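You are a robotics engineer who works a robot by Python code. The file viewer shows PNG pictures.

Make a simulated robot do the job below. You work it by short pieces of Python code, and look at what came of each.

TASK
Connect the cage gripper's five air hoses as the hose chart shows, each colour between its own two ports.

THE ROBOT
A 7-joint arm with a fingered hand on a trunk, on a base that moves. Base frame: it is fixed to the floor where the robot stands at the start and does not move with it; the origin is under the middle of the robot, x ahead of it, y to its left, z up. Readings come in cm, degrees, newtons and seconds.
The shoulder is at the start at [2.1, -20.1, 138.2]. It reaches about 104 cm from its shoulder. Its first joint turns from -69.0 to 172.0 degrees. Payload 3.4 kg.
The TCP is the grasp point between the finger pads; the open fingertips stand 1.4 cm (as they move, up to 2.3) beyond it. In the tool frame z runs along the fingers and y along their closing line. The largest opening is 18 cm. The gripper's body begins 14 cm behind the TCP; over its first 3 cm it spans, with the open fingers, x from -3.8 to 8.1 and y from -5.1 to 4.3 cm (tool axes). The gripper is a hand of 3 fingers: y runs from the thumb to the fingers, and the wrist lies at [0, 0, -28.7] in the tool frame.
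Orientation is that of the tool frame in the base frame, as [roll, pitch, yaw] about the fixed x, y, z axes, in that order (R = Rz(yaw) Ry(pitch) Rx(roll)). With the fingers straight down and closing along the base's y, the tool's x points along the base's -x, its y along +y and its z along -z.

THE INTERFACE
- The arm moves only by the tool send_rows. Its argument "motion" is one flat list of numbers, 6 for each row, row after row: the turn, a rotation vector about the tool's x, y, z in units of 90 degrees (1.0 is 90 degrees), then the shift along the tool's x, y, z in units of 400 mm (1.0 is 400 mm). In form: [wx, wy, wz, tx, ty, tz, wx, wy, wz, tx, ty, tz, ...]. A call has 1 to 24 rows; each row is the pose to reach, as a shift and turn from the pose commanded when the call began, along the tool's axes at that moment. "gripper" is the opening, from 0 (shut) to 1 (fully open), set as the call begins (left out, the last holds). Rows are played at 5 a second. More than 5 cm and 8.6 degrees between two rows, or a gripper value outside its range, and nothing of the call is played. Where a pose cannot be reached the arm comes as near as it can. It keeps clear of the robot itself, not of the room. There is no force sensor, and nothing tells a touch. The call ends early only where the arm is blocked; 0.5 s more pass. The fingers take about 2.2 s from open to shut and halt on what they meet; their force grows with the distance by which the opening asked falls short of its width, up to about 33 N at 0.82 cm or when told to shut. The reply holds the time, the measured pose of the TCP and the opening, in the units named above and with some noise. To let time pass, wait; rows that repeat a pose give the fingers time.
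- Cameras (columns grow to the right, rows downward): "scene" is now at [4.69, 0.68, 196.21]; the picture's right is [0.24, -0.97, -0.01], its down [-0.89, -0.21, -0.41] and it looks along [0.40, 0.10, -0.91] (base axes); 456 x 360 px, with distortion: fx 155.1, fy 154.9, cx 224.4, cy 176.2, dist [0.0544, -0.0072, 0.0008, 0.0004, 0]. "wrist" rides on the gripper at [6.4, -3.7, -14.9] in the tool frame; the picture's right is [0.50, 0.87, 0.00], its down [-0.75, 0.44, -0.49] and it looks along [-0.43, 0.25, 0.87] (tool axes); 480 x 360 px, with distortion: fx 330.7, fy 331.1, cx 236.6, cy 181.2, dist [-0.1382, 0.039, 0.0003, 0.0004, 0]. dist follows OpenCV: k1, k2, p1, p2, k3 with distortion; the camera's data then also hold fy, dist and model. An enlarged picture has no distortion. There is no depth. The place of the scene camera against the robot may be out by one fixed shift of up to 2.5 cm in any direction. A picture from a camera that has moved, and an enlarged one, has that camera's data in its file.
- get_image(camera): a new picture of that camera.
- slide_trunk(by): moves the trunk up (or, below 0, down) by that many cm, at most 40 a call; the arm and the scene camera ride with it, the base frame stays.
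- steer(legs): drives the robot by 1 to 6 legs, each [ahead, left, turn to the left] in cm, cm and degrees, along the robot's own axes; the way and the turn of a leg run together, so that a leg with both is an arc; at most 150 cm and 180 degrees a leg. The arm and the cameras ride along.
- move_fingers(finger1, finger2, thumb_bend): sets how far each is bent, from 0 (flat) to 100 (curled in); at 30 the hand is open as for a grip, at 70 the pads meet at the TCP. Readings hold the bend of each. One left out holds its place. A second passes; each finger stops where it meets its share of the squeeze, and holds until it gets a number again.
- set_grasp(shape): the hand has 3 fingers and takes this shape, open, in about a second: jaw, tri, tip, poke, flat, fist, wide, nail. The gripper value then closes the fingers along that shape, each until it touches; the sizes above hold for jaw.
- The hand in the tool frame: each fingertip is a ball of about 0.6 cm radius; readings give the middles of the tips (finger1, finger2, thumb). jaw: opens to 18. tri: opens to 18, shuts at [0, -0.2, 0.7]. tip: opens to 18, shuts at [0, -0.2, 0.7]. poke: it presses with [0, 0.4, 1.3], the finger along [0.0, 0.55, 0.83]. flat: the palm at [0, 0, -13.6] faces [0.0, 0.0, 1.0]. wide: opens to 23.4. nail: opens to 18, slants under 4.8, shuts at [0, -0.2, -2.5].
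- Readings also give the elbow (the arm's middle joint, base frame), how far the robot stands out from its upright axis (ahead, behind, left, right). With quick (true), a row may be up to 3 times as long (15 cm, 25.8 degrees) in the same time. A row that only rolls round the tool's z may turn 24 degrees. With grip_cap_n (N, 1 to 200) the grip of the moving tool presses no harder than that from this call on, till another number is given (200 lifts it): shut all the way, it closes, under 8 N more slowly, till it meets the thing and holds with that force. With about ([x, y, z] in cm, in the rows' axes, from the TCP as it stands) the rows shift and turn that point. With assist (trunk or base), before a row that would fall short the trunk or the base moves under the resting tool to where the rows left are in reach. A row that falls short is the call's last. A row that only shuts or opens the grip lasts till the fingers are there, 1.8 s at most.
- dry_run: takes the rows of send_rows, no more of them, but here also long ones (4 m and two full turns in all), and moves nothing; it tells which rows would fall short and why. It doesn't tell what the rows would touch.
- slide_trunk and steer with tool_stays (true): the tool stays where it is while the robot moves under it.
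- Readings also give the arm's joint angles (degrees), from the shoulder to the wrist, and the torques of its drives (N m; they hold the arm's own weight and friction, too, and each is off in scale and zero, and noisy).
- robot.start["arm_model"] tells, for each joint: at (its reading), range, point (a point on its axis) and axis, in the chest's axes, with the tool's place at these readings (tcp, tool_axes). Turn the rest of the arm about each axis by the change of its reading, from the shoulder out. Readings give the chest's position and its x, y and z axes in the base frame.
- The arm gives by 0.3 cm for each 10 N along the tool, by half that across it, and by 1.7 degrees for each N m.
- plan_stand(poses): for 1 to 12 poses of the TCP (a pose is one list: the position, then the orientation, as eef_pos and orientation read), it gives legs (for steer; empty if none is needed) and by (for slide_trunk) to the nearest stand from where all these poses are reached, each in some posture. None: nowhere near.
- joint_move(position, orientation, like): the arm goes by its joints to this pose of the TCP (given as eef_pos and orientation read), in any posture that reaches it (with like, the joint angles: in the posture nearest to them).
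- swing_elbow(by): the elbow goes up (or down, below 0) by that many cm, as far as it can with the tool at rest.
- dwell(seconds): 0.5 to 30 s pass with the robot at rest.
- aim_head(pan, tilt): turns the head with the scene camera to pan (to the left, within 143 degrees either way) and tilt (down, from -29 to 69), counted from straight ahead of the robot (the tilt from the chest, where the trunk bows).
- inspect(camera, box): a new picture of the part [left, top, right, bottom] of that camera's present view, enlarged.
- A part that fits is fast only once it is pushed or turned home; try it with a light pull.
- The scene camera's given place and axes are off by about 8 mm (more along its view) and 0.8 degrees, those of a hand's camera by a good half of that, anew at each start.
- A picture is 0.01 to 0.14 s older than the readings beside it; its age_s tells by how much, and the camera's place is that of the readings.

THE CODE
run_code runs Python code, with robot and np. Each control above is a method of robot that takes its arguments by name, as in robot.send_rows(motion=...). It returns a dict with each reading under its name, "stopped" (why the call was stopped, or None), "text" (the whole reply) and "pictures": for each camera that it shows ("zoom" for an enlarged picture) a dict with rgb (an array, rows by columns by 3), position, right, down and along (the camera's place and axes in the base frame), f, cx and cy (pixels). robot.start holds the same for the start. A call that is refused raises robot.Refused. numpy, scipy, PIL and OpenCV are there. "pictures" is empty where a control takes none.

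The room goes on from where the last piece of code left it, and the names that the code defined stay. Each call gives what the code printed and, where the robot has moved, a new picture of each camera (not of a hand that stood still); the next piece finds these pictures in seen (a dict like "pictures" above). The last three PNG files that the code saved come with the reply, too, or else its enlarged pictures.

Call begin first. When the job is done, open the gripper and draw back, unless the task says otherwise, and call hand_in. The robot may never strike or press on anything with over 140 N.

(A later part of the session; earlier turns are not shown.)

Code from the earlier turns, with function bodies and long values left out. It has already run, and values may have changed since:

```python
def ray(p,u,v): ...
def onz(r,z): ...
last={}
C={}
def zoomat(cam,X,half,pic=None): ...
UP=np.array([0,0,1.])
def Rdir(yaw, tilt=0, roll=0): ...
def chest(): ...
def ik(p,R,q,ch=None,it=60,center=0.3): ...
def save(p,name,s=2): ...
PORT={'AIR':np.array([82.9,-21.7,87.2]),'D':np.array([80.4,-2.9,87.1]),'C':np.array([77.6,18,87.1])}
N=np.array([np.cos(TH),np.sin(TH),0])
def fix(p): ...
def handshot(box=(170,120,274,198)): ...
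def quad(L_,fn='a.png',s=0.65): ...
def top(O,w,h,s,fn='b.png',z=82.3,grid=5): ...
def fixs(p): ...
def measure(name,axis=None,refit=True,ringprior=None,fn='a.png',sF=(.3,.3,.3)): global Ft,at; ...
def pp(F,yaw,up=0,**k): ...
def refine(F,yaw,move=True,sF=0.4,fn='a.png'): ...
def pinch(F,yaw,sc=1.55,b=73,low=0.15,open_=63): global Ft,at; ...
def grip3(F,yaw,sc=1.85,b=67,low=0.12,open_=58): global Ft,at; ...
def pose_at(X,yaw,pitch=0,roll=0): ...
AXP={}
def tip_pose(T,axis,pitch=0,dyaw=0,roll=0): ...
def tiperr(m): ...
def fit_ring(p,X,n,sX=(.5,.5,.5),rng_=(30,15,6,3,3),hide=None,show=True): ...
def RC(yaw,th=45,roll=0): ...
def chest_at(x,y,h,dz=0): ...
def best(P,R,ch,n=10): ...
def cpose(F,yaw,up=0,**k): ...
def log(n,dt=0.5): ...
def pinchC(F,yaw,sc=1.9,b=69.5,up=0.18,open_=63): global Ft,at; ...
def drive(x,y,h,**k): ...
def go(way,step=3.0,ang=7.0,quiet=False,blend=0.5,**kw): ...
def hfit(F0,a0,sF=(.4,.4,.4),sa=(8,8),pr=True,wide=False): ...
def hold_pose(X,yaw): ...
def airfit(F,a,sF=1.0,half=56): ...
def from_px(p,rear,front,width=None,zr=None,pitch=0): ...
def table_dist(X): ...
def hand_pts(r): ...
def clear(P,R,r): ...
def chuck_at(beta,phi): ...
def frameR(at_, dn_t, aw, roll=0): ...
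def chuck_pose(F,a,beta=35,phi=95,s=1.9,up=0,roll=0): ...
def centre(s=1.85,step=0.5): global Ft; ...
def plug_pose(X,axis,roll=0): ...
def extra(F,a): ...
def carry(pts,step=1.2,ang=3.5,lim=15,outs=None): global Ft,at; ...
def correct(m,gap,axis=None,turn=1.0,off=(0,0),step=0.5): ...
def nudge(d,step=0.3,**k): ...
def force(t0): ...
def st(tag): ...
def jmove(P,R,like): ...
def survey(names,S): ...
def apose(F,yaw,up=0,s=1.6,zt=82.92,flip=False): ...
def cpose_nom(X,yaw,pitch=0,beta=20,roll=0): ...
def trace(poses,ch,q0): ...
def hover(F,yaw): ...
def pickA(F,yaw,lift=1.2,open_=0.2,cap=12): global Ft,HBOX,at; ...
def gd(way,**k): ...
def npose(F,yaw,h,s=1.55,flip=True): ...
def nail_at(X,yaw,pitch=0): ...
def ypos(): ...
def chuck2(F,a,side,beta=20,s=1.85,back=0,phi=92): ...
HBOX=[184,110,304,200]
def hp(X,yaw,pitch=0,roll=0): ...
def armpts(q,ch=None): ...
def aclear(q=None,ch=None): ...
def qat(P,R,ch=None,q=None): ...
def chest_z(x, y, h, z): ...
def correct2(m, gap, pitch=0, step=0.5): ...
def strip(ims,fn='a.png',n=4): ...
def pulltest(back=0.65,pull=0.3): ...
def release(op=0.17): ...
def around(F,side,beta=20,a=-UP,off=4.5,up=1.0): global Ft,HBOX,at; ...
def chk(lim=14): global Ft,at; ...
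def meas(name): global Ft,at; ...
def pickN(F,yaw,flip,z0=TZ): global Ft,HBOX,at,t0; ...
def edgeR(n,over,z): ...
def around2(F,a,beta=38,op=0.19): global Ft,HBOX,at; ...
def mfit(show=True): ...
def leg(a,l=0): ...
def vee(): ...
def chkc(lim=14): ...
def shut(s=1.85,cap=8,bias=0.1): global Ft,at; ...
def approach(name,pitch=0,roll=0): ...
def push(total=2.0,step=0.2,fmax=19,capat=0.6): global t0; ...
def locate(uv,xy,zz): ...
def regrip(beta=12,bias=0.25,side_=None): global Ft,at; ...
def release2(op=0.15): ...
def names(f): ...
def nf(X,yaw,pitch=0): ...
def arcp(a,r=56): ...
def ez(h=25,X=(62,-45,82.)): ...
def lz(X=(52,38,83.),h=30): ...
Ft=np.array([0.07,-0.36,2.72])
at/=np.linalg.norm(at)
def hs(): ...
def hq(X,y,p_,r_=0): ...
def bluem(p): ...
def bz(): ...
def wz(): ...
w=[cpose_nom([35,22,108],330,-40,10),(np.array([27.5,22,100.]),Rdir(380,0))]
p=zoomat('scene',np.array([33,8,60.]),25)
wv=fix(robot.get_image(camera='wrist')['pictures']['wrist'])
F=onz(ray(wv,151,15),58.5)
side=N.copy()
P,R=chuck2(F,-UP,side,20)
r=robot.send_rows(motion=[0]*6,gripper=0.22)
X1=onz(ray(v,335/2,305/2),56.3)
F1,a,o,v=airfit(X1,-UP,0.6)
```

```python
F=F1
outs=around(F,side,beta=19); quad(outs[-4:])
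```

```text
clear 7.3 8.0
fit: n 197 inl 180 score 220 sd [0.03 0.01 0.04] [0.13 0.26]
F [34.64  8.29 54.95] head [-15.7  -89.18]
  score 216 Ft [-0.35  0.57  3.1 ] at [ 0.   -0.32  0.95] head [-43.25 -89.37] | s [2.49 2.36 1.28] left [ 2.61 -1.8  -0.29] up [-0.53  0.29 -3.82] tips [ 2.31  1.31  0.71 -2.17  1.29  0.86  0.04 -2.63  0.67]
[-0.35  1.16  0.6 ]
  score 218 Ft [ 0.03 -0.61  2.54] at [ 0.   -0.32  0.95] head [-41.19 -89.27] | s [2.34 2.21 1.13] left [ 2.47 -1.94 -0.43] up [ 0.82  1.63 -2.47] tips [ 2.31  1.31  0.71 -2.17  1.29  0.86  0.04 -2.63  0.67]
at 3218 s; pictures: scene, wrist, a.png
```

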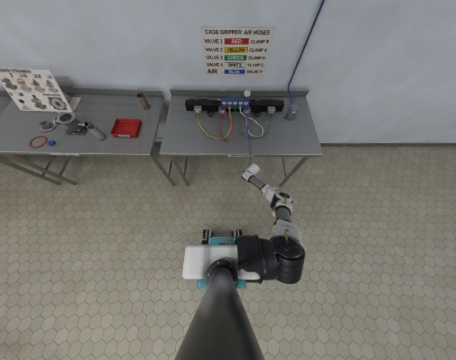

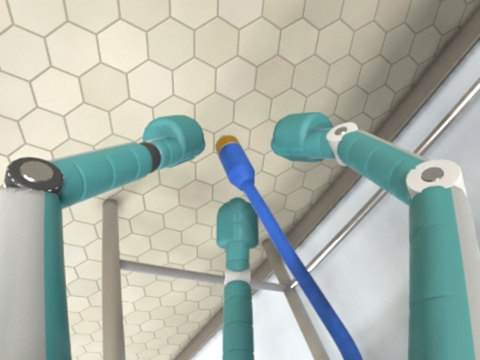

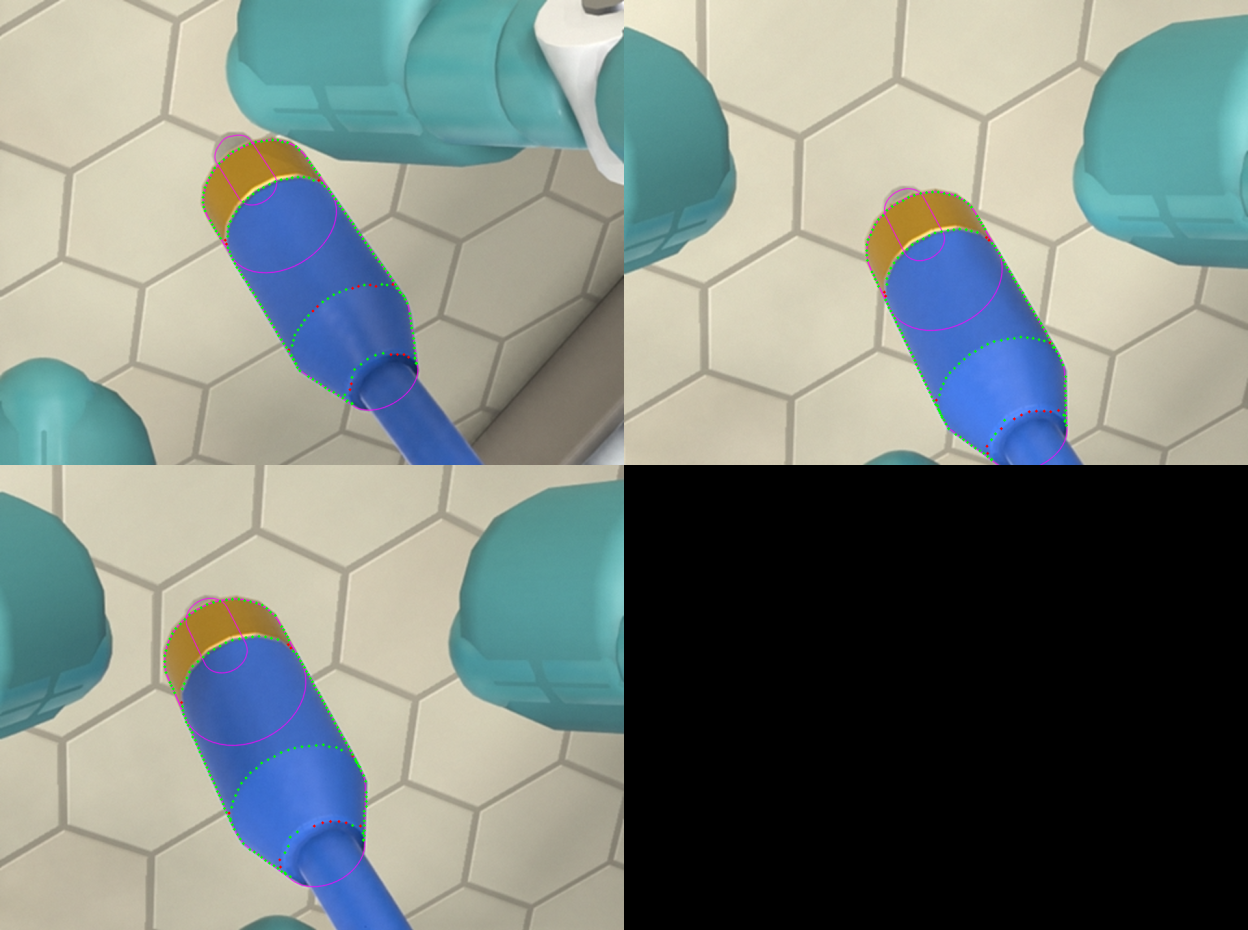

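```python
o=shut(); quad([o],s=1); Fw=C['p']+C['R']@Ft; print(Fw,C['R']@at,last['joint angles'])
A_=PORT['AIR']; rearP=np.array([76.88,18.8,95.45])-3.5*N
way=[hp([31,8,58.5],188,-80),hp([23.5,7.5,68],188,-60),hp([20,7,82],190,-45),hp([26,4,99],215,-48),hp([33,0,107],250,-44),hp([43,-3,111],285,-30),hp([52,-8,111],330,-14),hp([58,-12,108],368,0),hp(A_-12*N+[0,3,10],368.2,-2),hp(A_-7*N+[0,0,1],368.2,-2),hp(A_,368.2,-2)]
def slack(P,R):
    r_=P+R@Ft-3.5*R@at
    if r_[2]<82:
        e=np.array([47.7-0.144*(r_[1]+2+46.4),r_[1]+2,82.3]); 
        return np.linalg.norm(e-rearP)+np.linalg.norm(e-r_)
    return np.linalg.norm(r_-rearP)
print('now',slack(C['p'],C['R']),[round(float(slack(*w_)),1) for w_ in way])
print(trace([(C['p'],C['R'])]+way[:8],chest(),last['joint angles']))
```

```text
t 3221.7 [67.0, 68.0, 68.0] [[1.01, 0.61, 0.6], [-0.9, 0.48, 0.69], [0.07, -1.08, 0.64]]
   t 3224.3 [67.0, 68.0, 68.0] [[1.01, 0.61, 0.6], [-0.98, 0.63, 0.71], [0.07, -1.08, 0.64]]
score 121 [ 0.13 -0.32  2.42] [ 0.01 -0.26  0.97]
   V: fingers 0.44 thumb -1.20  spread 1.64 width 1.99 beta 15
[34.85  8.22 55.23] [ 0.07  0.01 -1.  ] [44.1, 22.6, -78.4, 52.2, 42.6, -43.6, 42.1]
now 61.394404694266186 [59.2, 55.6, 53.3, 47.7, 44.9, 40.1, 38.3, 38.2, 40.2, 42.5, 41.9]
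(8, [[42, 21, -73, 50, 41, -44, 38], [47, 21, -71, 52, 53, -63, 33], [58, 26, -80, 62, 74, -85, 35], [78, 27, -97, 64, 102, -98, 35], [98, 25, -108, 66, 108, -105, 12], [105, 20, -114, 62, 98, -107, -26], [102, 19, -113, 64, 71, -103, -57], [82, 46, -92, 90, 22, -79, -87], [61, 58, -75, 72, -9, -13, -89]])
at 3224 s; pictures: scene, wrist, a.png
```

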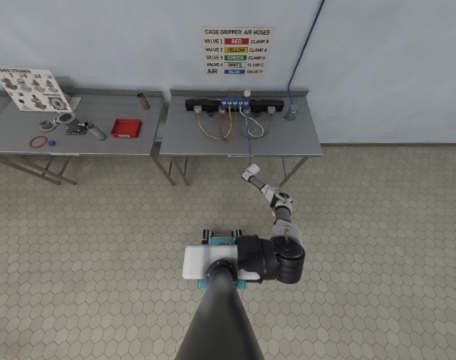

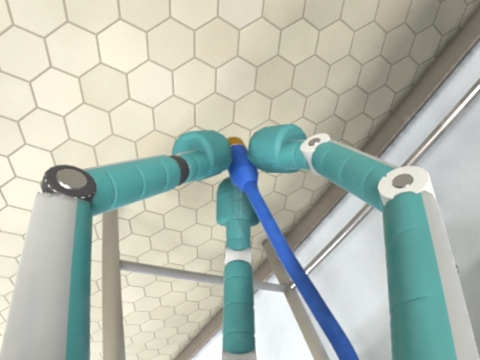

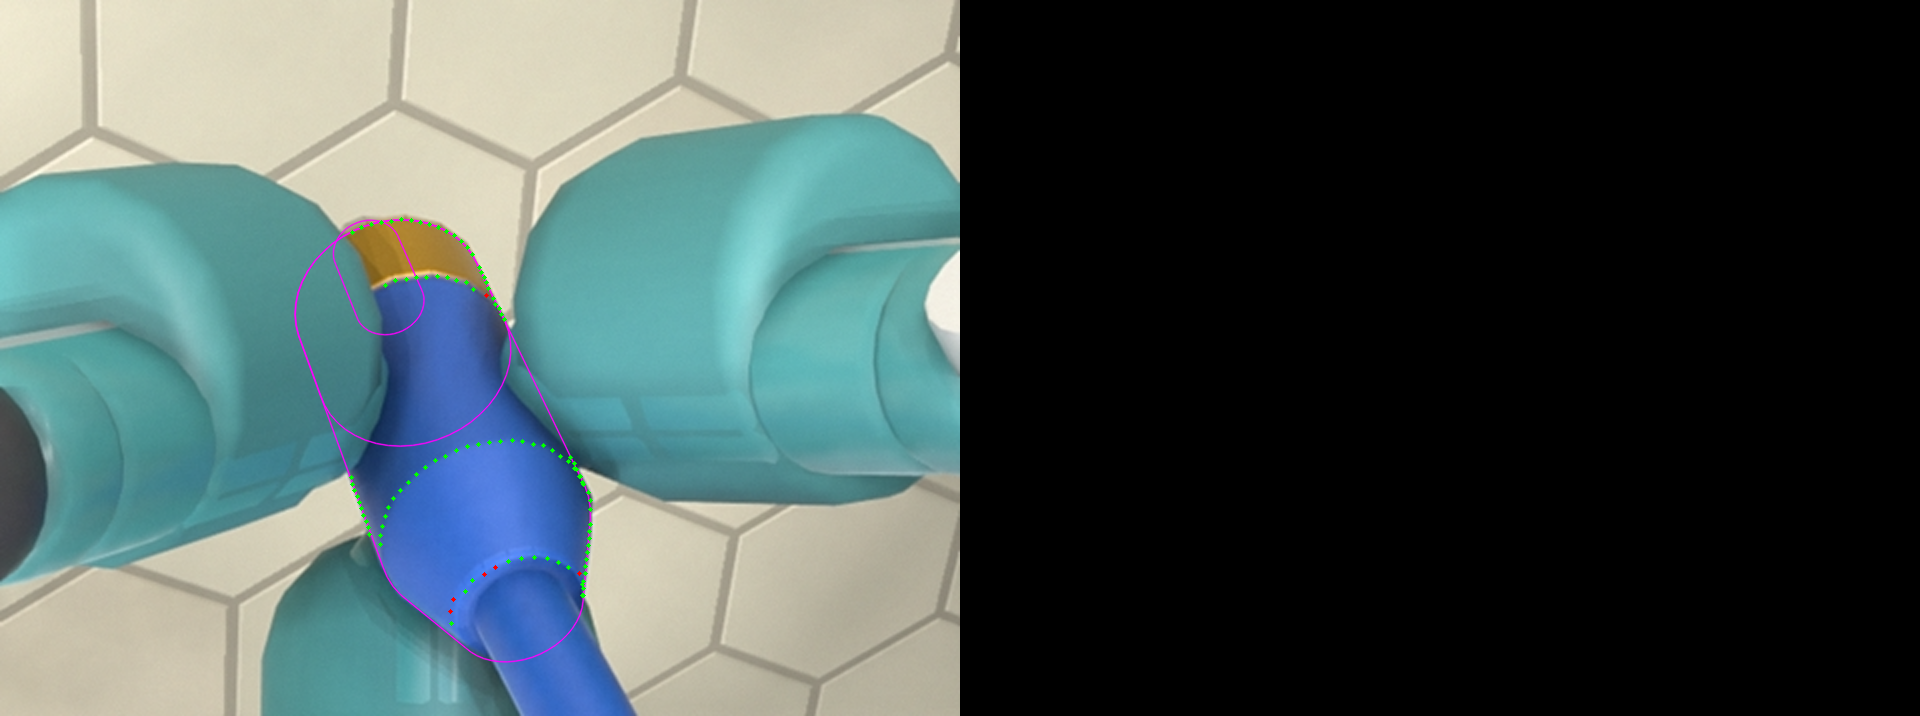

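```python
outs=[]
gd(way[:2],step=1.2,ang=3.5); chkc()
gd(way[2:4],step=1.2,ang=3.5); chkc()
gd(way[4:6],step=1.2,ang=3.5); chkc()
gd([way[6]],step=1.2,ang=3.5); chkc()
quad(outs[-4:]); top([58,0],100,70,9)
```

```text
at [24.63, 7.39, 70.11] err [ 0.2  -0.13 -0.15] [0.22 0.18 0.05] w 1.21 q [56.5, 25.2, -75.6, 61.6, 71.4, -87.1, 34.9]
  score 122 Ft [ 0.13 -0.29  2.4 ] at [ 0.01 -0.24  0.97] head [-172.16  -60.94] | s [1.96 1.85 1.6 ] left [-0.9   0.97  0.09] up [-0.44 -0.4   1.12] tips [ 1.01  0.61  0.6  -0.86  0.54  0.71  0.03 -0.99  0.57]
   V: fingers 0.42 thumb -1.12  spread 1.54 width 1.87 beta 14
at [27.16, 4.58, 100.97] err [-0.03 -0.12 -0.04] [ 0.06  0.09 -0.25] w 1.22 q [97.1, 25.3, -105.0, 67.1, 105.6, -107.1, 13.9]
  score 128 Ft [ 0.14 -0.34  2.41] at [ 0.01 -0.29  0.96] head [-145.58  -46.42] | s [2.   1.9  1.58] left [-0.9   0.97  0.09] up [-0.39 -0.36  1.15] tips [ 1.01  0.61  0.6  -0.86  0.54  0.71  0.03 -0.99  0.57]
   V: fingers 0.37 thumb -1.15  spread 1.52 width 1.87 beta 17
at [42.65, -1.09, 112.47] err [ 0.05  0.02 -0.02] [-0.11 -0.14  0.  ] w 1.17 q [107.2, 16.5, -123.4, 64.5, 79.8, -98.0, -54.7]
  score 125 Ft [ 0.2  -0.3   2.48] at [ 0.02 -0.27  0.96] head [-75.97 -29.21] | s [1.93 1.96 1.66] left [-0.97  1.01  0.27] up [-0.45 -0.33  1.05] tips [ 1.12  0.67  0.73 -0.86  0.54  0.71 -0.1  -0.86  0.6 ]
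   V: fingers 0.39 thumb -1.05  spread 1.44 width 1.98 beta 16
at [50.14, -6.67, 112.05] err [0.05 0.1  0.15] [-0.17  0.05 -0.19] w 0.99 q [104.2, 42.3, -124.0, 92.0, 34.0, -71.9, -70.9]
  score 123 Ft [ 0.28 -0.28  2.56] at [ 0.07 -0.22  0.97] head [-33.99 -16.06] | s [1.91 2.15 1.7 ] left [-0.98  0.95  0.16] up [-0.46 -0.51  1.13] tips [ 1.11  0.63  0.74 -0.84  0.67  0.65  0.01 -1.    0.66]
   V: fingers 0.49 thumb -1.13  spread 1.62 width 1.95 beta 14
at 3255 s; pictures: scene, wrist, a.png, b.png
```

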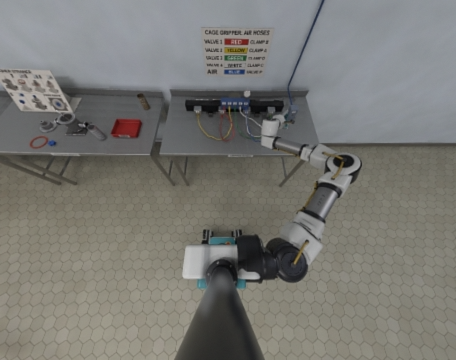

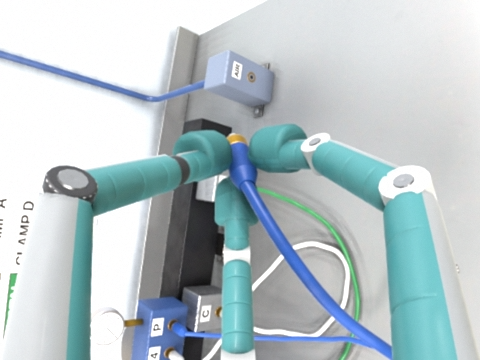

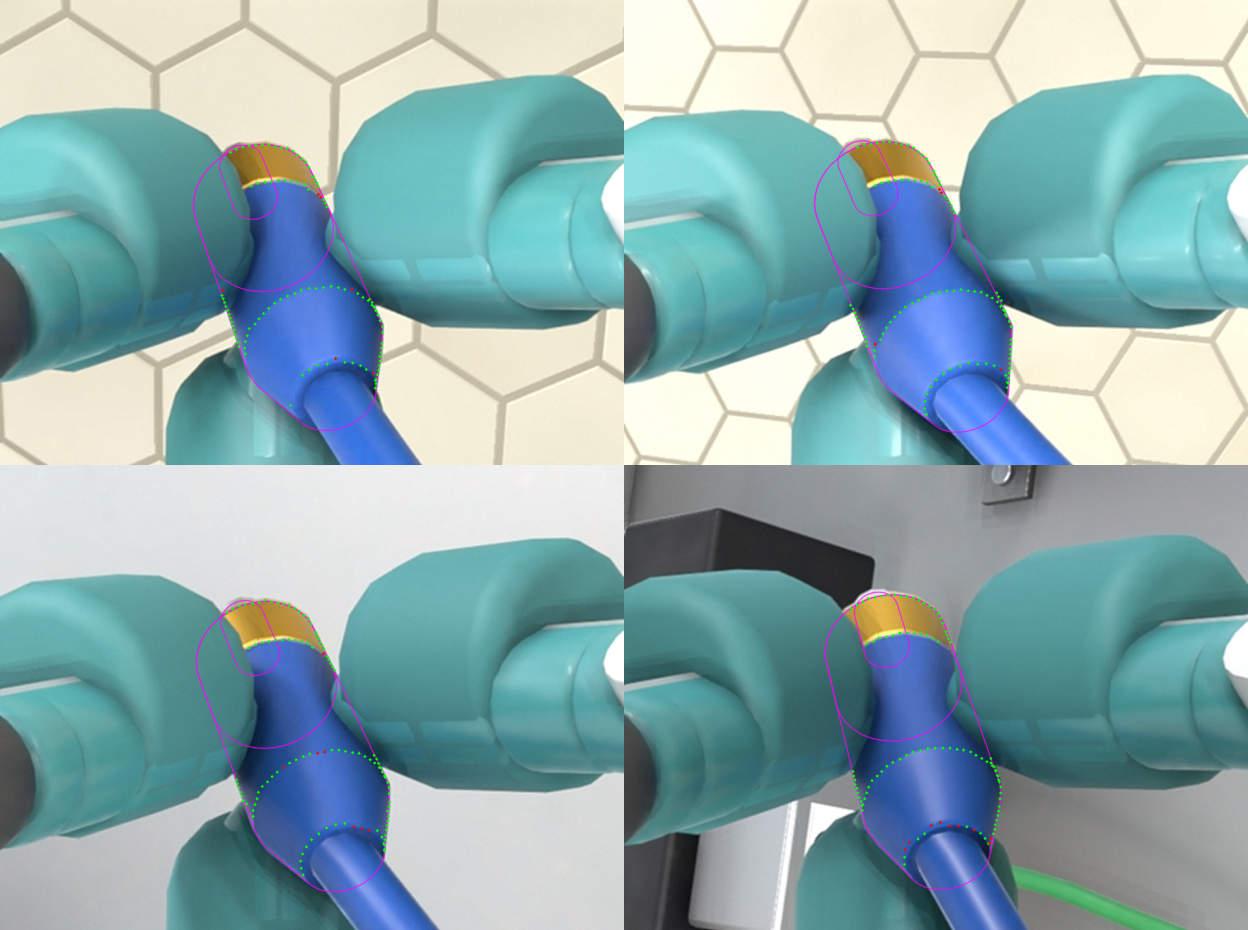

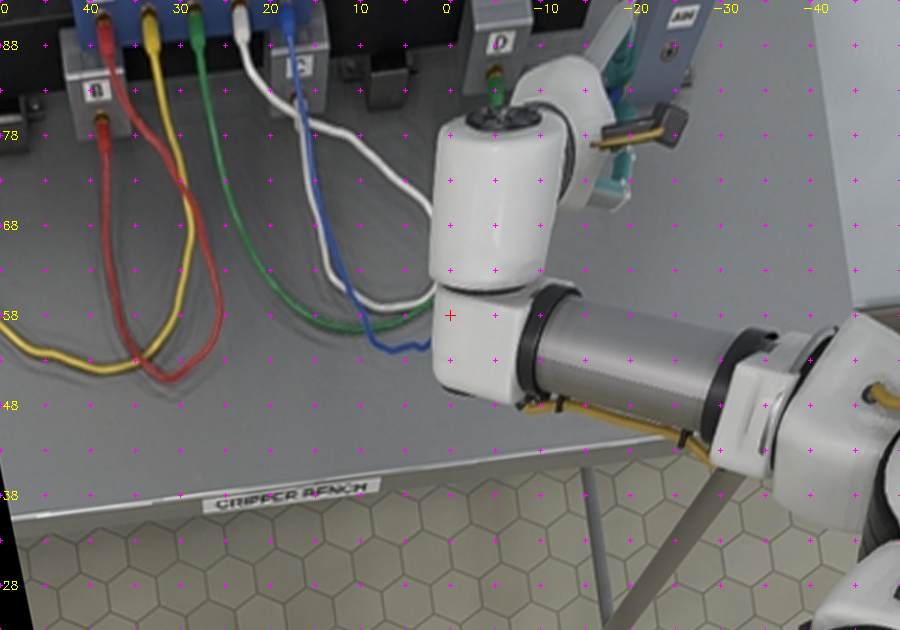

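```python
outs=[]
drive(-22,17,8,tool_stays=True); chkc()
gd([hp([59,-13,107],368,-2)],step=1.2,ang=3); chkc()
drive(-14,15,8,tool_stays=True)
gd([hp(A_-15*N+[0,4,13],368.2,-2)],step=1.0,ang=3)
drive(-6,14,8,tool_stays=True); chkc()
for P,R in [hp(A_-7*N+[0,0,1],8.2,-3),hp(A_,8.2,-3)]: q=qat(P,R); print(q[0],q[2],aclear(q[0]),clear(P,R,1.5))
quad(outs[-3:]); top([60,-5],90,65,10)
```

```text
base [-22.03, 16.89, 8.2] None tcp [50.38, -6.52, 112.07]
  score 92 Ft [ 0.31 -0.34  2.68] at [ 0.07 -0.3   0.95] head [-33.8  -11.33] | s [2.16 2.22 1.78] left [-0.95  1.03  0.14] up [-0.39 -0.36  1.18] tips [ 1.1   0.72  0.69 -0.88  0.65  0.75  0.05 -0.92  0.64]
   refit 124 [ 0.35 -0.39  2.59] [ 0.09 -0.33  0.94]
   V: fingers 0.38 thumb -1.16  spread 1.54 width 1.98 beta 20
at [56.47, -13.31, 107.62] err [ 0.03 -0.04  0.02] [ 0.   -0.06  0.04] w 1.06 q [89.1, 75.3, -114.9, 100.3, -15.1, -19.2, -70.4]
  score 118 Ft [ 0.46 -0.46  2.45] at [ 0.11 -0.35  0.93] head [ 6.84 -1.08] | s [1.94 2.16 1.56] left [-0.96  1.01  0.19] up [-0.59 -0.4   1.07] tips [ 1.21  0.78  0.73 -0.78  0.66  0.7   0.05 -0.92  0.64]
   V: fingers 0.49 thumb -1.08  spread 1.57 width 1.99 beta 22
base [-14.29, 14.93, 8.1] None tcp [56.38, -12.81, 107.8]
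at [64.13, -20.7, 100.88] err [-0.3  -0.3  -0.15] [-0.17 -0.03  0.01] w 0.99 q [53.8, 75.9, -77.1, 84.2, -59.1, -2.0, -34.8]
base [-6.03, 14.34, 7.8] None tcp [64.06, -20.54, 101.07]
  score 125 Ft [ 0.45 -0.4   2.62] at [ 0.13 -0.3   0.94] head [ 7.51 -4.68] | s [2.04 2.29 1.73] left [-1.01  0.96  0.22] up [-0.57 -0.38  1.03] tips [ 1.21  0.78  0.73 -0.78  0.66  0.7  -0.02 -0.85  0.7 ]
   V: fingers 0.48 thumb -1.03  spread 1.51 width 1.99 beta 19
[  60.94   67.32  -92.99   67.   -123.61  -14.23   33.95] 40 10.4 4.657051132137409
[  71.78   54.45 -109.24   49.41 -126.78  -19.04   47.7 ] 37 9.0 3.6570511321374086
at 3303 s; pictures: scene, wrist, a.png, b.png
```

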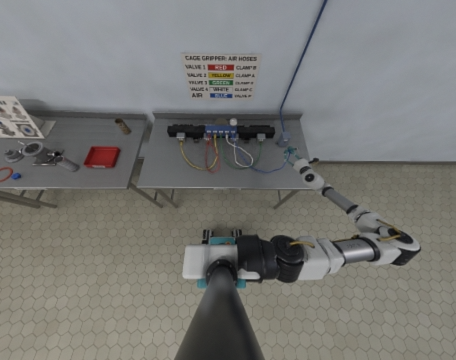

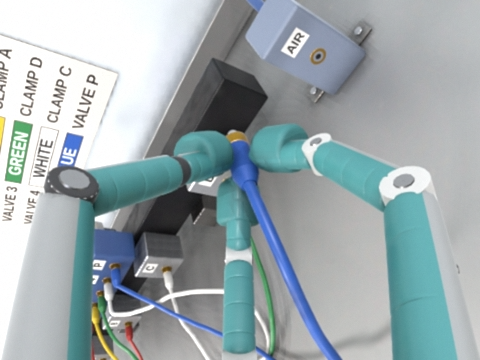

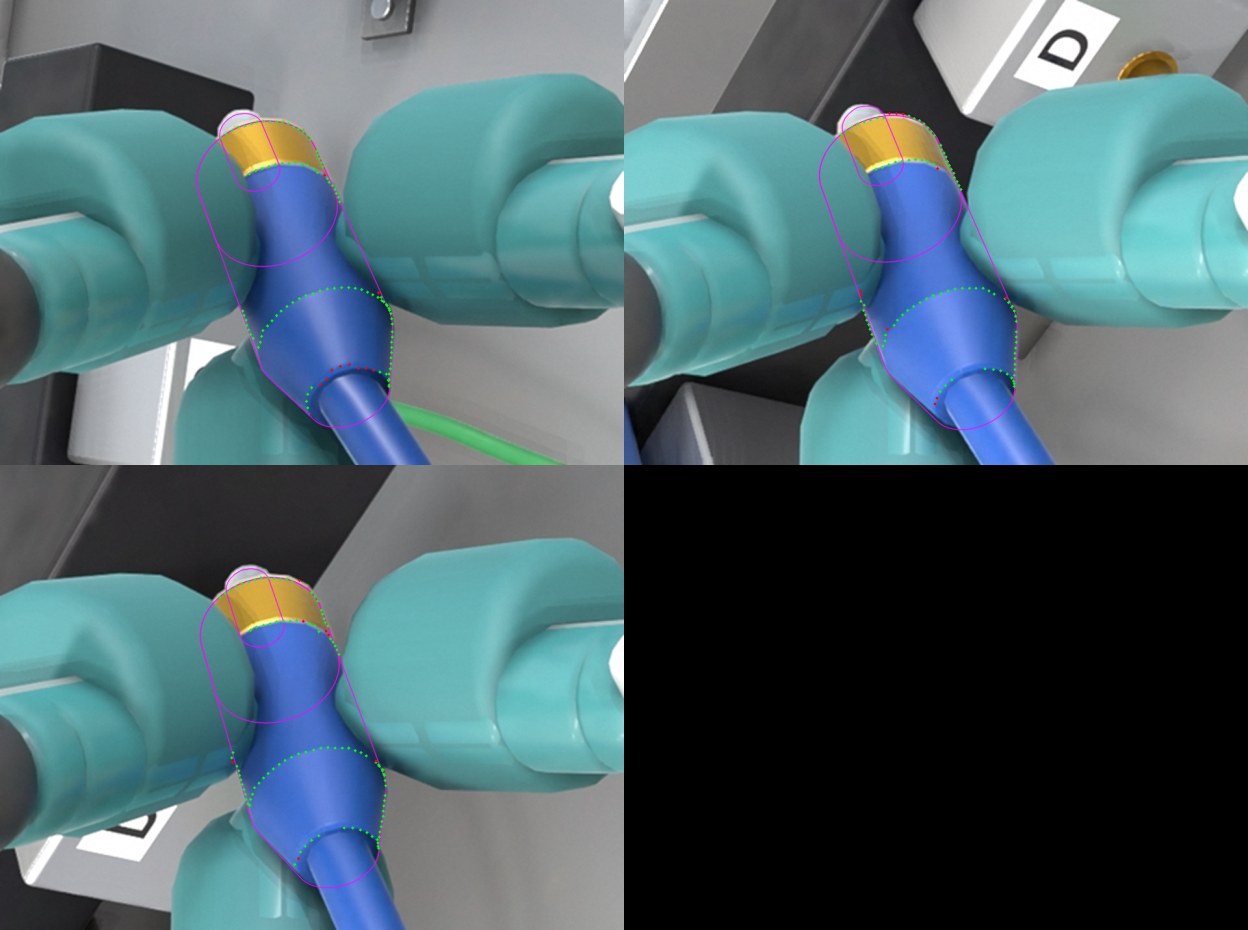

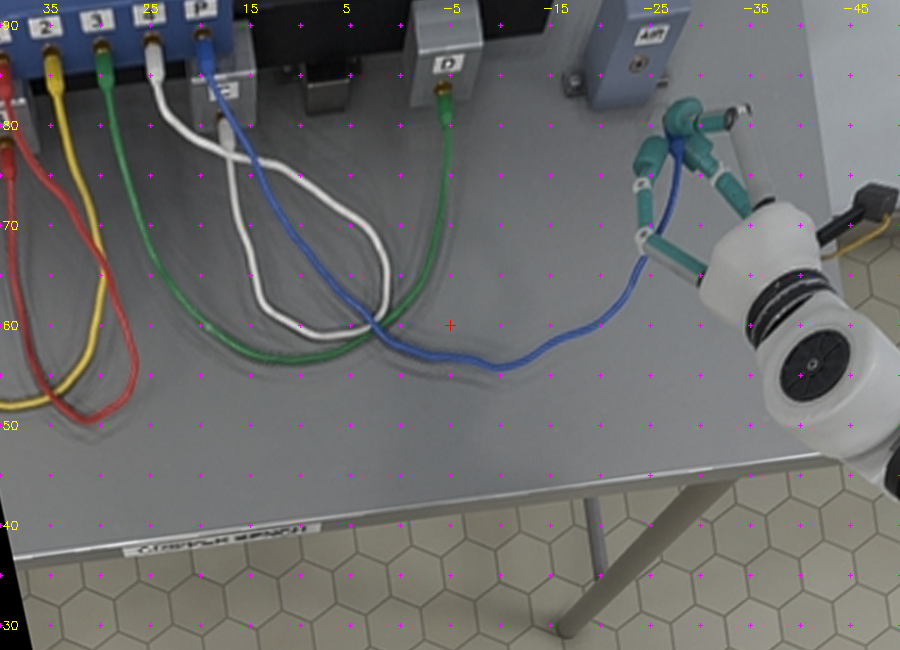

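```python
w5=[(C['p'].copy(),C['R'].copy()),hp(A_-7*N+[0,0,1],8.2,-2),hp(A_,8.2,-2)]
print(last['joint angles'])
for st_ in [(-6,14,8,130),(-4,6,8,130),(-3,0,8,130),(0,4,8,130),(0,-4,8,130)]:
    ch=chest_z(*st_)
    q0=ik(w5[0][0],w5[0][1],np.array([55,70,-80,90,-30,-25,-60.]),ch)[0]
    t=trace(w5,ch,q0); print(st_,t,aclear(np.array(t[1][-1],float),ch))
```

```text
[56.0, 86.1, -87.8, 100.7, -52.9, -12.6, -39.7]
(-6, 14, 8, 130) (38, [[32, 86, -62, 100, -56, -10, -37], [61, 68, -95, 67, -118, -17, 29], [71, 55, -109, 50, -123, -20, 44]]) 8.5
(-4, 6, 8, 130) (30, [[34, 82, -68, 114, -28, -26, -69], [11, 52, -26, 78, -80, 3, -44], [21, 39, -21, 63, -76, 12, -59]]) 3.2
(-3, 0, 8, 130) (24, [[37, 76, -71, 120, -21, -36, -79], [25, 58, -55, 86, -53, -16, -58], [31, 48, -52, 70, -55, -7, -60]]) 3.4
(0, 4, 8, 130) (23, [[30, 84, -67, 121, -31, -32, -67], [20, 65, -53, 87, -69, -14, -39], [22, 51, -39, 73, -79, -1, -41]]) 4.5
(0, -4, 8, 130) (18, [[36, 73, -72, 126, -21, -45, -82], [26, 59, -62, 94, -46, -25, -64], [32, 50, -61, 80, -45, -18, -67]]) 3.2
at 3303 s; pictures: none, as the robot has not moved
```

```python
outs=[]
gd([hp(A_-10*N+[0,1,4],8.2,-2)],step=0.8,ang=3); chkc()
m=approach('AIR',-1,0)
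```

```text
at [69.36, -22.86, 92.06] err [ 0.13 -0.09  0.03] [-0.13  0.08 -0.18] w 1.02 q [54.6, 73.9, -85.4, 77.9, -108.3, -12.3, 15.3]
  score 90 Ft [ 0.42 -0.35  2.62] at [ 0.12 -0.29  0.95] head [ 8.64 -3.04] | s [2.13 2.28 1.82] left [-0.97  1.    0.2 ] up [-0.57 -0.29  1.08] tips [ 1.15  0.81  0.64 -0.83  0.59  0.66 -0.03 -0.86  0.61]
   refit 122 [ 0.42 -0.27  2.62] [ 0.12 -0.26  0.96]
   V: fingers 0.42 thumb -1.10  spread 1.52 width 1.98 beta 17
arm clear 9.5
  score 119 Ft [ 0.42 -0.25  2.62] at [ 0.12 -0.25  0.96] head [ 8.18 -3.55] | s [2.09 2.25 1.83] left [-0.97  1.    0.2 ] up [-0.55 -0.28  1.11] tips [ 1.15  0.81  0.64 -0.83  0.59  0.66 -0.03 -0.86  0.61]
   V: fingers 0.42 thumb -1.11  spread 1.52 width 1.98 beta 16
fit: n 104 inl 91 score 118 sd [0.02 0.01 0.05] [0.2  0.17]
  plug moved in hand [-0. -0.  0.] [-0.02 -0.07 -0.02] tips [[1.15, 0.81, 0.64], [-0.83, 0.59, 0.66], [-0.03, -0.86, 0.61]]
ring: n 144 inl 144 med 0.27 sd [0.01 0.   0.04]
  port - collar (ahead,left,up): ring [ 6.84 -0.29 -0.98]  by map [ 6.9  -0.37 -0.96]  plug dir (left,up) deg [-0.04 -3.39]  port seen at [ 81.68 -22.    87.49]
fit: n 109 inl 97 score 125 sd [0.02 0.01 0.05] [0.18 0.16]
  plug moved in hand [ 0.01 -0.   -0.01] [-0.51  0.24  0.12] tips [[1.19, 0.69, 0.72], [-0.84, 0.6, 0.65], [-0.01, -0.97, 0.72]]
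ring: n 144 inl 144 med 0.25 sd [0.01 0.   0.03]
  port - collar (ahead,left,up): ring [ 5.    0.03 -0.05]  by map [ 5.   -0.16  0.02]  plug dir (left,up) deg [ 0.31 -1.33]  port seen at [ 81.72 -21.88  87.43]
fit: n 107 inl 95 score 123 sd [0.02 0.01 0.05] [0.19 0.17]
  plug moved in hand [-0.02  0.03  0.05] [ 0.85 -0.09 -0.13] tips [[1.09, 0.82, 0.66], [-0.93, 0.56, 0.68], [0.01, -0.91, 0.55]]
ring: n 144 inl 144 med 0.26 sd [0.01 0.   0.03]
  port - collar (ahead,left,up): ring [ 3.68 -0.01  0.09]  by map [3.76 0.03 0.16]  plug dir (left,up) deg [-0.56 -1.09]  port seen at [ 81.67 -22.12  87.43]
fit: n 108 inl 94 score 122 sd [0.02 0.01 0.05] [0.19 0.17]
  plug moved in hand [ 0.01 -0.01 -0.01] [ 0.24 -0.14 -0.07] tips [[1.09, 0.82, 0.66], [-0.93, 0.56, 0.68], [0.01, -0.91, 0.55]]
ring: n 144 inl 144 med 0.26 sd [0.01 0.   0.03]
  port - collar (ahead,left,up): ring [ 3.48  0.02 -0.08]  by map [3.52 0.02 0.  ]  plug dir (left,up) deg [-0.31 -0.57]  port seen at [ 81.71 -22.07  87.42]
[ 2.56  0.02 -0.07] 7.3 [57.5, 61.4, -90.8, 58.2, -119.5, -21.4, 28.9]
at 3321 s; pictures: scene, wrist, a.png
```

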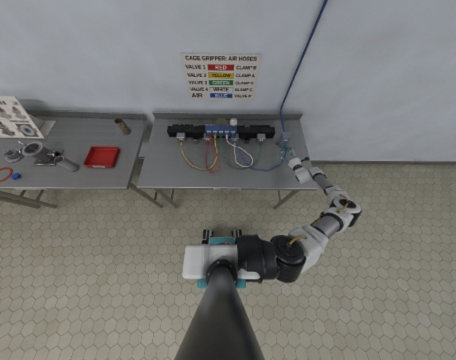

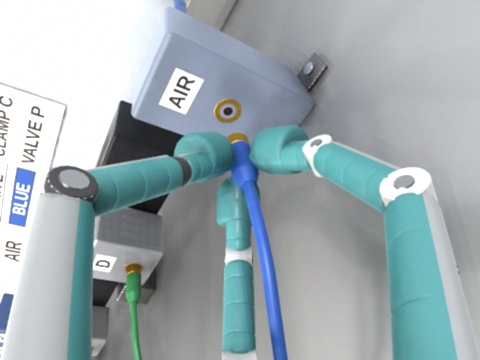

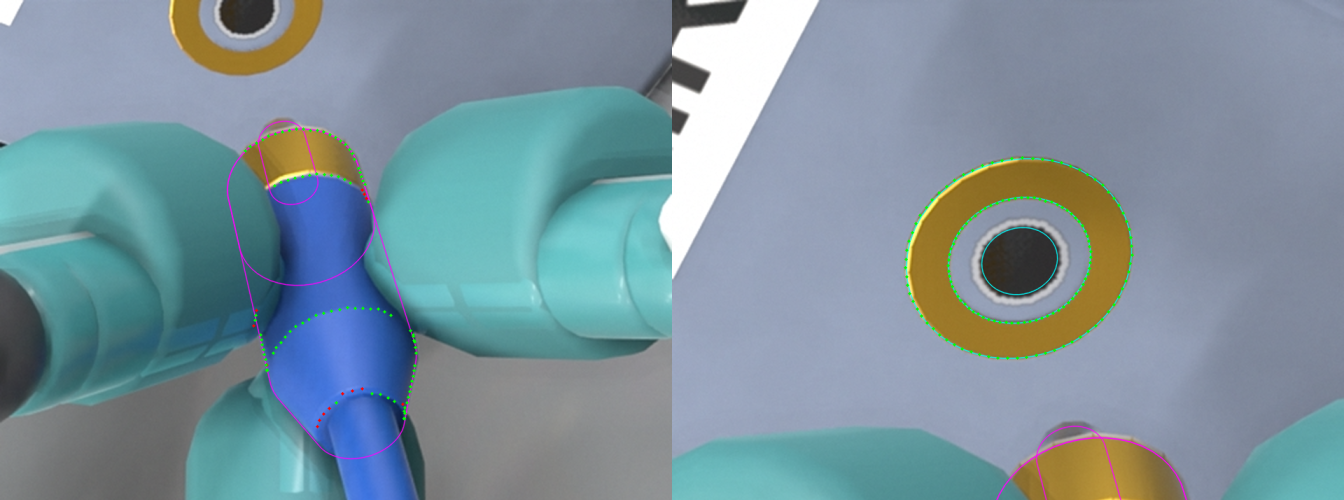

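```python
correct2(m,2.0,-0.5); last.update(robot.dwell(seconds=0.6)); print(np.array(last['eef_pos'])-C['p'])
m=meas('AIR'); e=tiperr(m); print(Ft,at,e,'sideways',e[1]*0.5+e[2]*0.87)
```

```text
[ 0.01  0.06 -0.06]
fit: n 107 inl 96 score 123 sd [0.02 0.01 0.05] [0.19 0.17]
  plug moved in hand [-0.03 -0.04  0.05] [-0.8  -0.46 -0.02] tips [[1.18, 0.66, 0.69], [-0.93, 0.56, 0.68], [0.01, -0.91, 0.55]]
ring: n 120 inl 119 med 0.27 sd [0.01 0.01 0.03]
  port - collar (ahead,left,up): ring [ 1.94 -0.02  0.05]  by map [ 2.04 -0.12  0.13]  plug dir (left,up) deg [ 0.65 -0.09]  port seen at [ 81.64 -21.97  87.42]
[ 0.39 -0.27  2.71] [ 0.11 -0.26  0.96] [ 1.02 -0.03  0.05] sideways 0.028591517713123297
at 3323 s; pictures: scene, wrist, a.png
```

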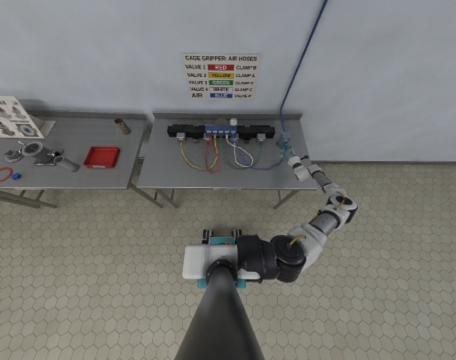

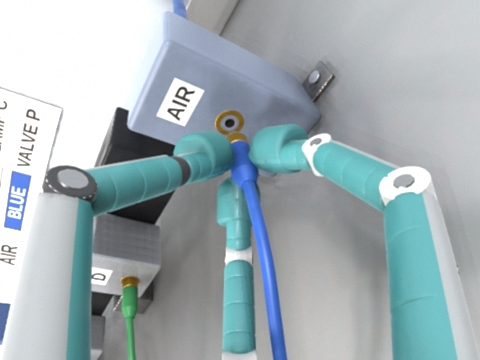

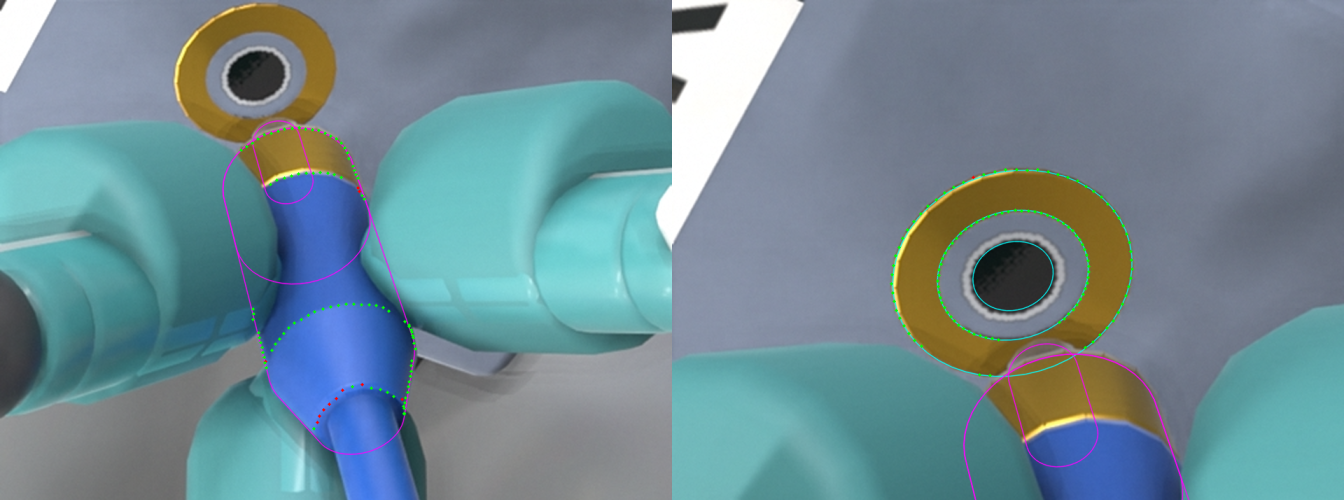

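```python
nudge([0.55,-0.02,0.04],step=0.2)
s,ims=push(2.0); strip(ims)
```

```text
0.20 [ 0.4  0.4 -0.5] lag [-0.01  0.   -0.  ] [ 1.2  0.7  0.7 -0.9  0.6  0.7  0.  -0.9  0.6]
0.40 [ 0.6  0.3 -0.5] lag [-0.07 -0.07 -0.03] [ 1.2  0.7  0.7 -0.9  0.6  0.7  0.  -0.9  0.6]
0.60 [ 0.5  0.4 -0.4] lag [-0.08 -0.02  0.09] [ 1.2  0.7  0.7 -0.8  0.6  0.7  0.  -0.8  0.5]
0.80 [ 3.7 -0.3 -0.8] lag [-0.11  0.06  0.2 ] [ 1.1  0.8  0.7 -0.8  0.6  0.7  0.  -0.8  0.5]
1.00 [ 4.2  0.2 -1. ] lag [-0.14 -0.07  0.15] [ 1.1  0.7  0.6 -0.8  0.6  0.7  0.  -0.8  0.5]
1.20 [ 8.7 -0.3 -1.8] lag [-0.22 -0.06  0.08] [ 1.1  0.7  0.6 -0.8  0.6  0.7  0.  -0.8  0.5]
1.40 [10.6 -0.3 -1.8] lag [-0.43 -0.07 -0.04] [ 1.1  0.8  0.6 -0.8  0.6  0.7  0.  -0.8  0.5]
1.60 [14.6 -0.3 -2.6] lag [-0.53  0.01  0.01] [ 1.1  0.8  0.6 -0.8  0.8  0.7  0.  -0.8  0.5]
1.80 [10.4 -0.6 -2.1] lag [-0.4   0.07 -0.12] [ 1.1  0.8  0.6 -0.8  0.8  0.7  0.  -0.8  0.5]
2.00 [12.4 -1.  -2.7] lag [-0.41 -0.06  0.07] [ 1.1  0.8  0.6 -0.8  0.8  0.7  0.  -0.8  0.5]
at 3337 s; pictures: scene, wrist, a.png
```

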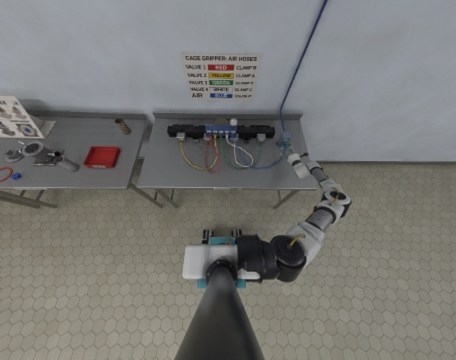

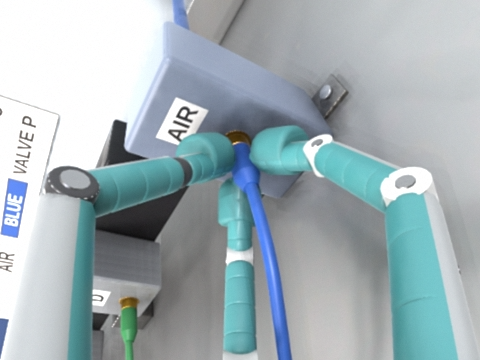

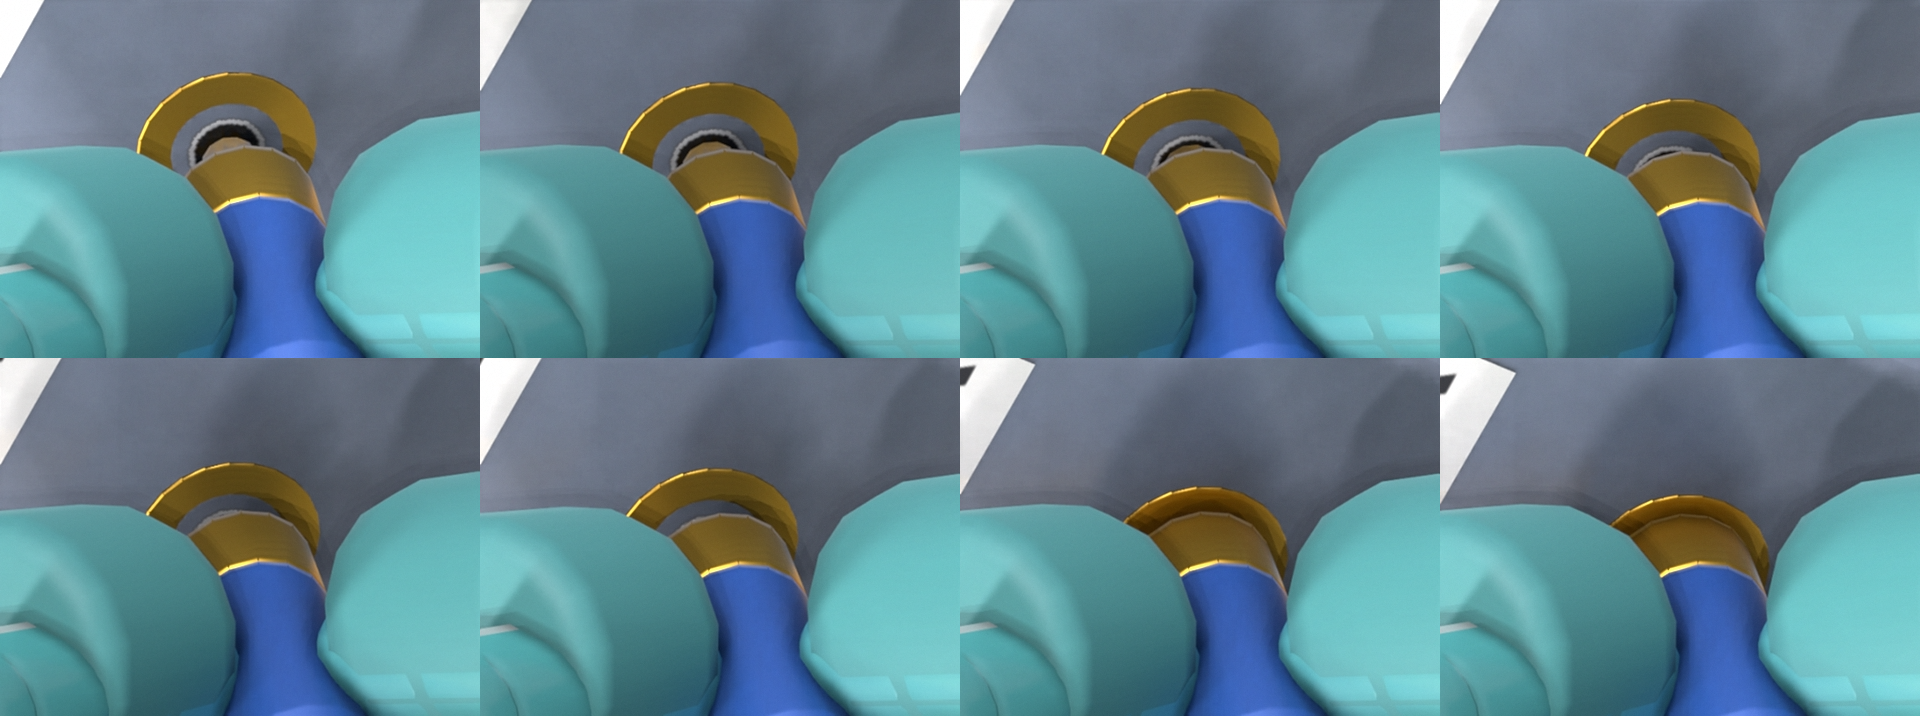

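```python
nudge([0.2,0,0]); last.update(robot.dwell(seconds=0.5)); x=pulltest(0.65,0.35); strip(x)
print(last['eef_pos'], last.get('orientation'))
```

```text
neutral [ 3.65  0.31 -0.88] lag [-0.08 -0.03  0.06] [[1.18, 0.82, 0.58], [-0.79, 0.68, 0.7], [0.02, -0.76, 0.49]]
pull [-2.7   0.5  -1.04] lag [ 0.24  0.04 -0.02] [[1.02, 0.74, 0.57], [-0.79, 0.68, 0.7], [0.02, -0.76, 0.49]]
neutral [ 2.44  0.45 -1.49] lag [-0.07  0.04 -0.01] [[1.04, 0.8, 0.65], [-0.79, 0.68, 0.7], [0.02, -0.76, 0.49]]
[78.97, -22.51, 87.87] [-105.4, 1.6, -74.6]
at 3342 s; pictures: scene, wrist, a.png
```

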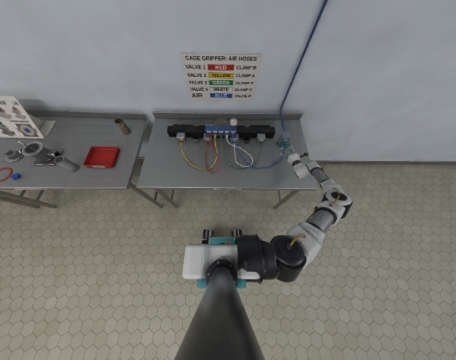

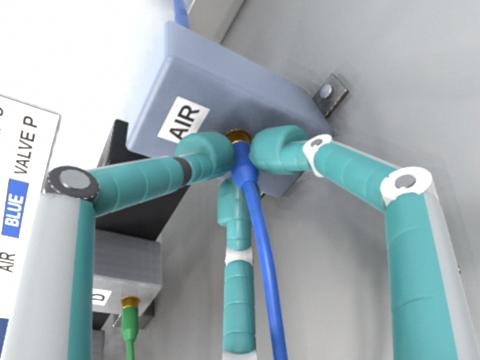

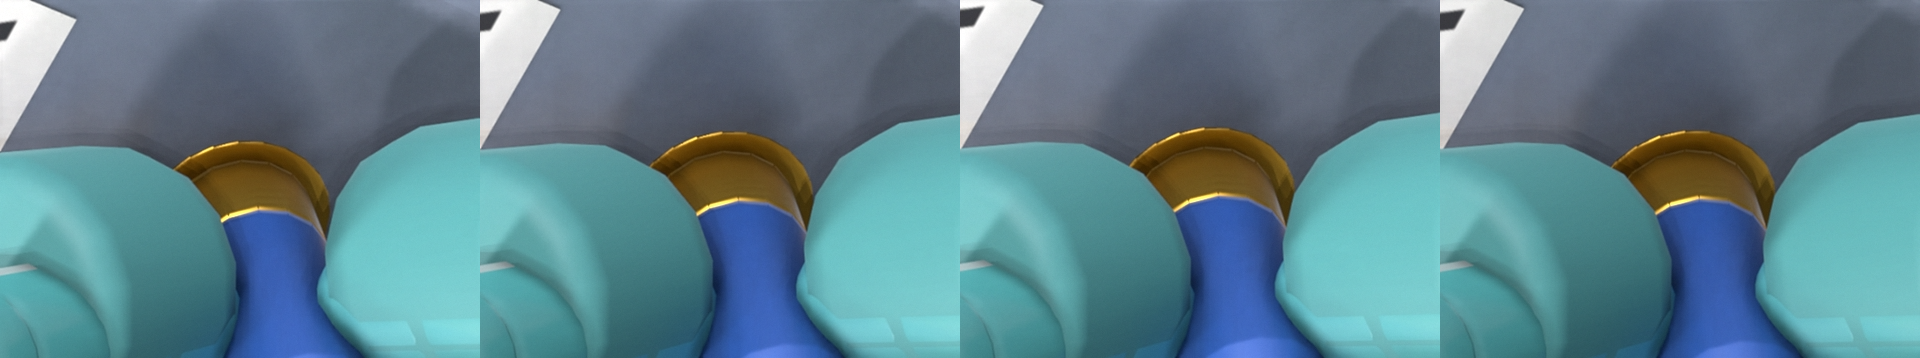

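```python
robot.send_rows(motion=[0]*6,gripper=0.17);robot.dwell(seconds=0.5);i0=handshot(HBOX)['rgb']
nudge([-1,0,3],step=0.6);last.update(robot.dwell(seconds=0.5));i1=handshot(HBOX)['rgb']
quad([i0,i1])
```

```text
at 3346 s; pictures: scene, wrist, a.png
```

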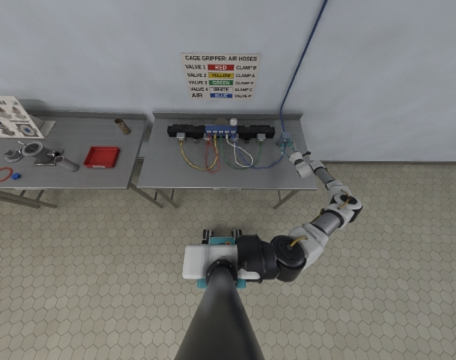

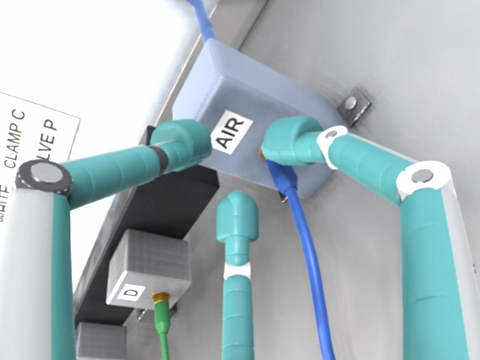

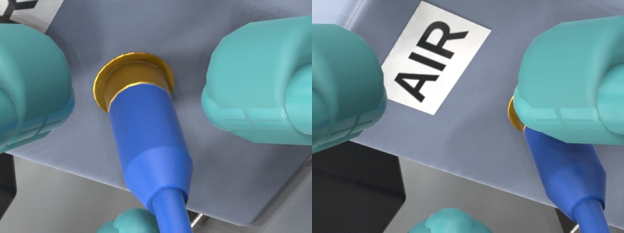

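```python
gd((C['p']-N*4+UP*8,C['R']),step=1.2,quiet=True);AXP.clear()
last.update(robot.dwell(seconds=1.0))
print(PORT)
z=zoomat('wrist',PORT['AIR'],60);save(z,'a.png',1)
```

```text
{'AIR': array([ 81.75, -22.06,  87.5 ]), 'D': array([79.06, -3.44, 87.54]), 'C': array([76.  , 17.28, 87.7 ]), 'B': array([73.23, 37.8 , 87.56]), 'A': array([70.35, 58.47, 87.53]), '1': array([74.34, 36.31, 95.61]), '2': array([74.95, 31.96, 95.61]), '3': array([75.51, 27.62, 95.65]), '4': array([76.08, 23.3 , 95.67]), 'P': array([77.04, 19.02, 95.49])}
at 3349 s; pictures: scene, wrist, a.png
```

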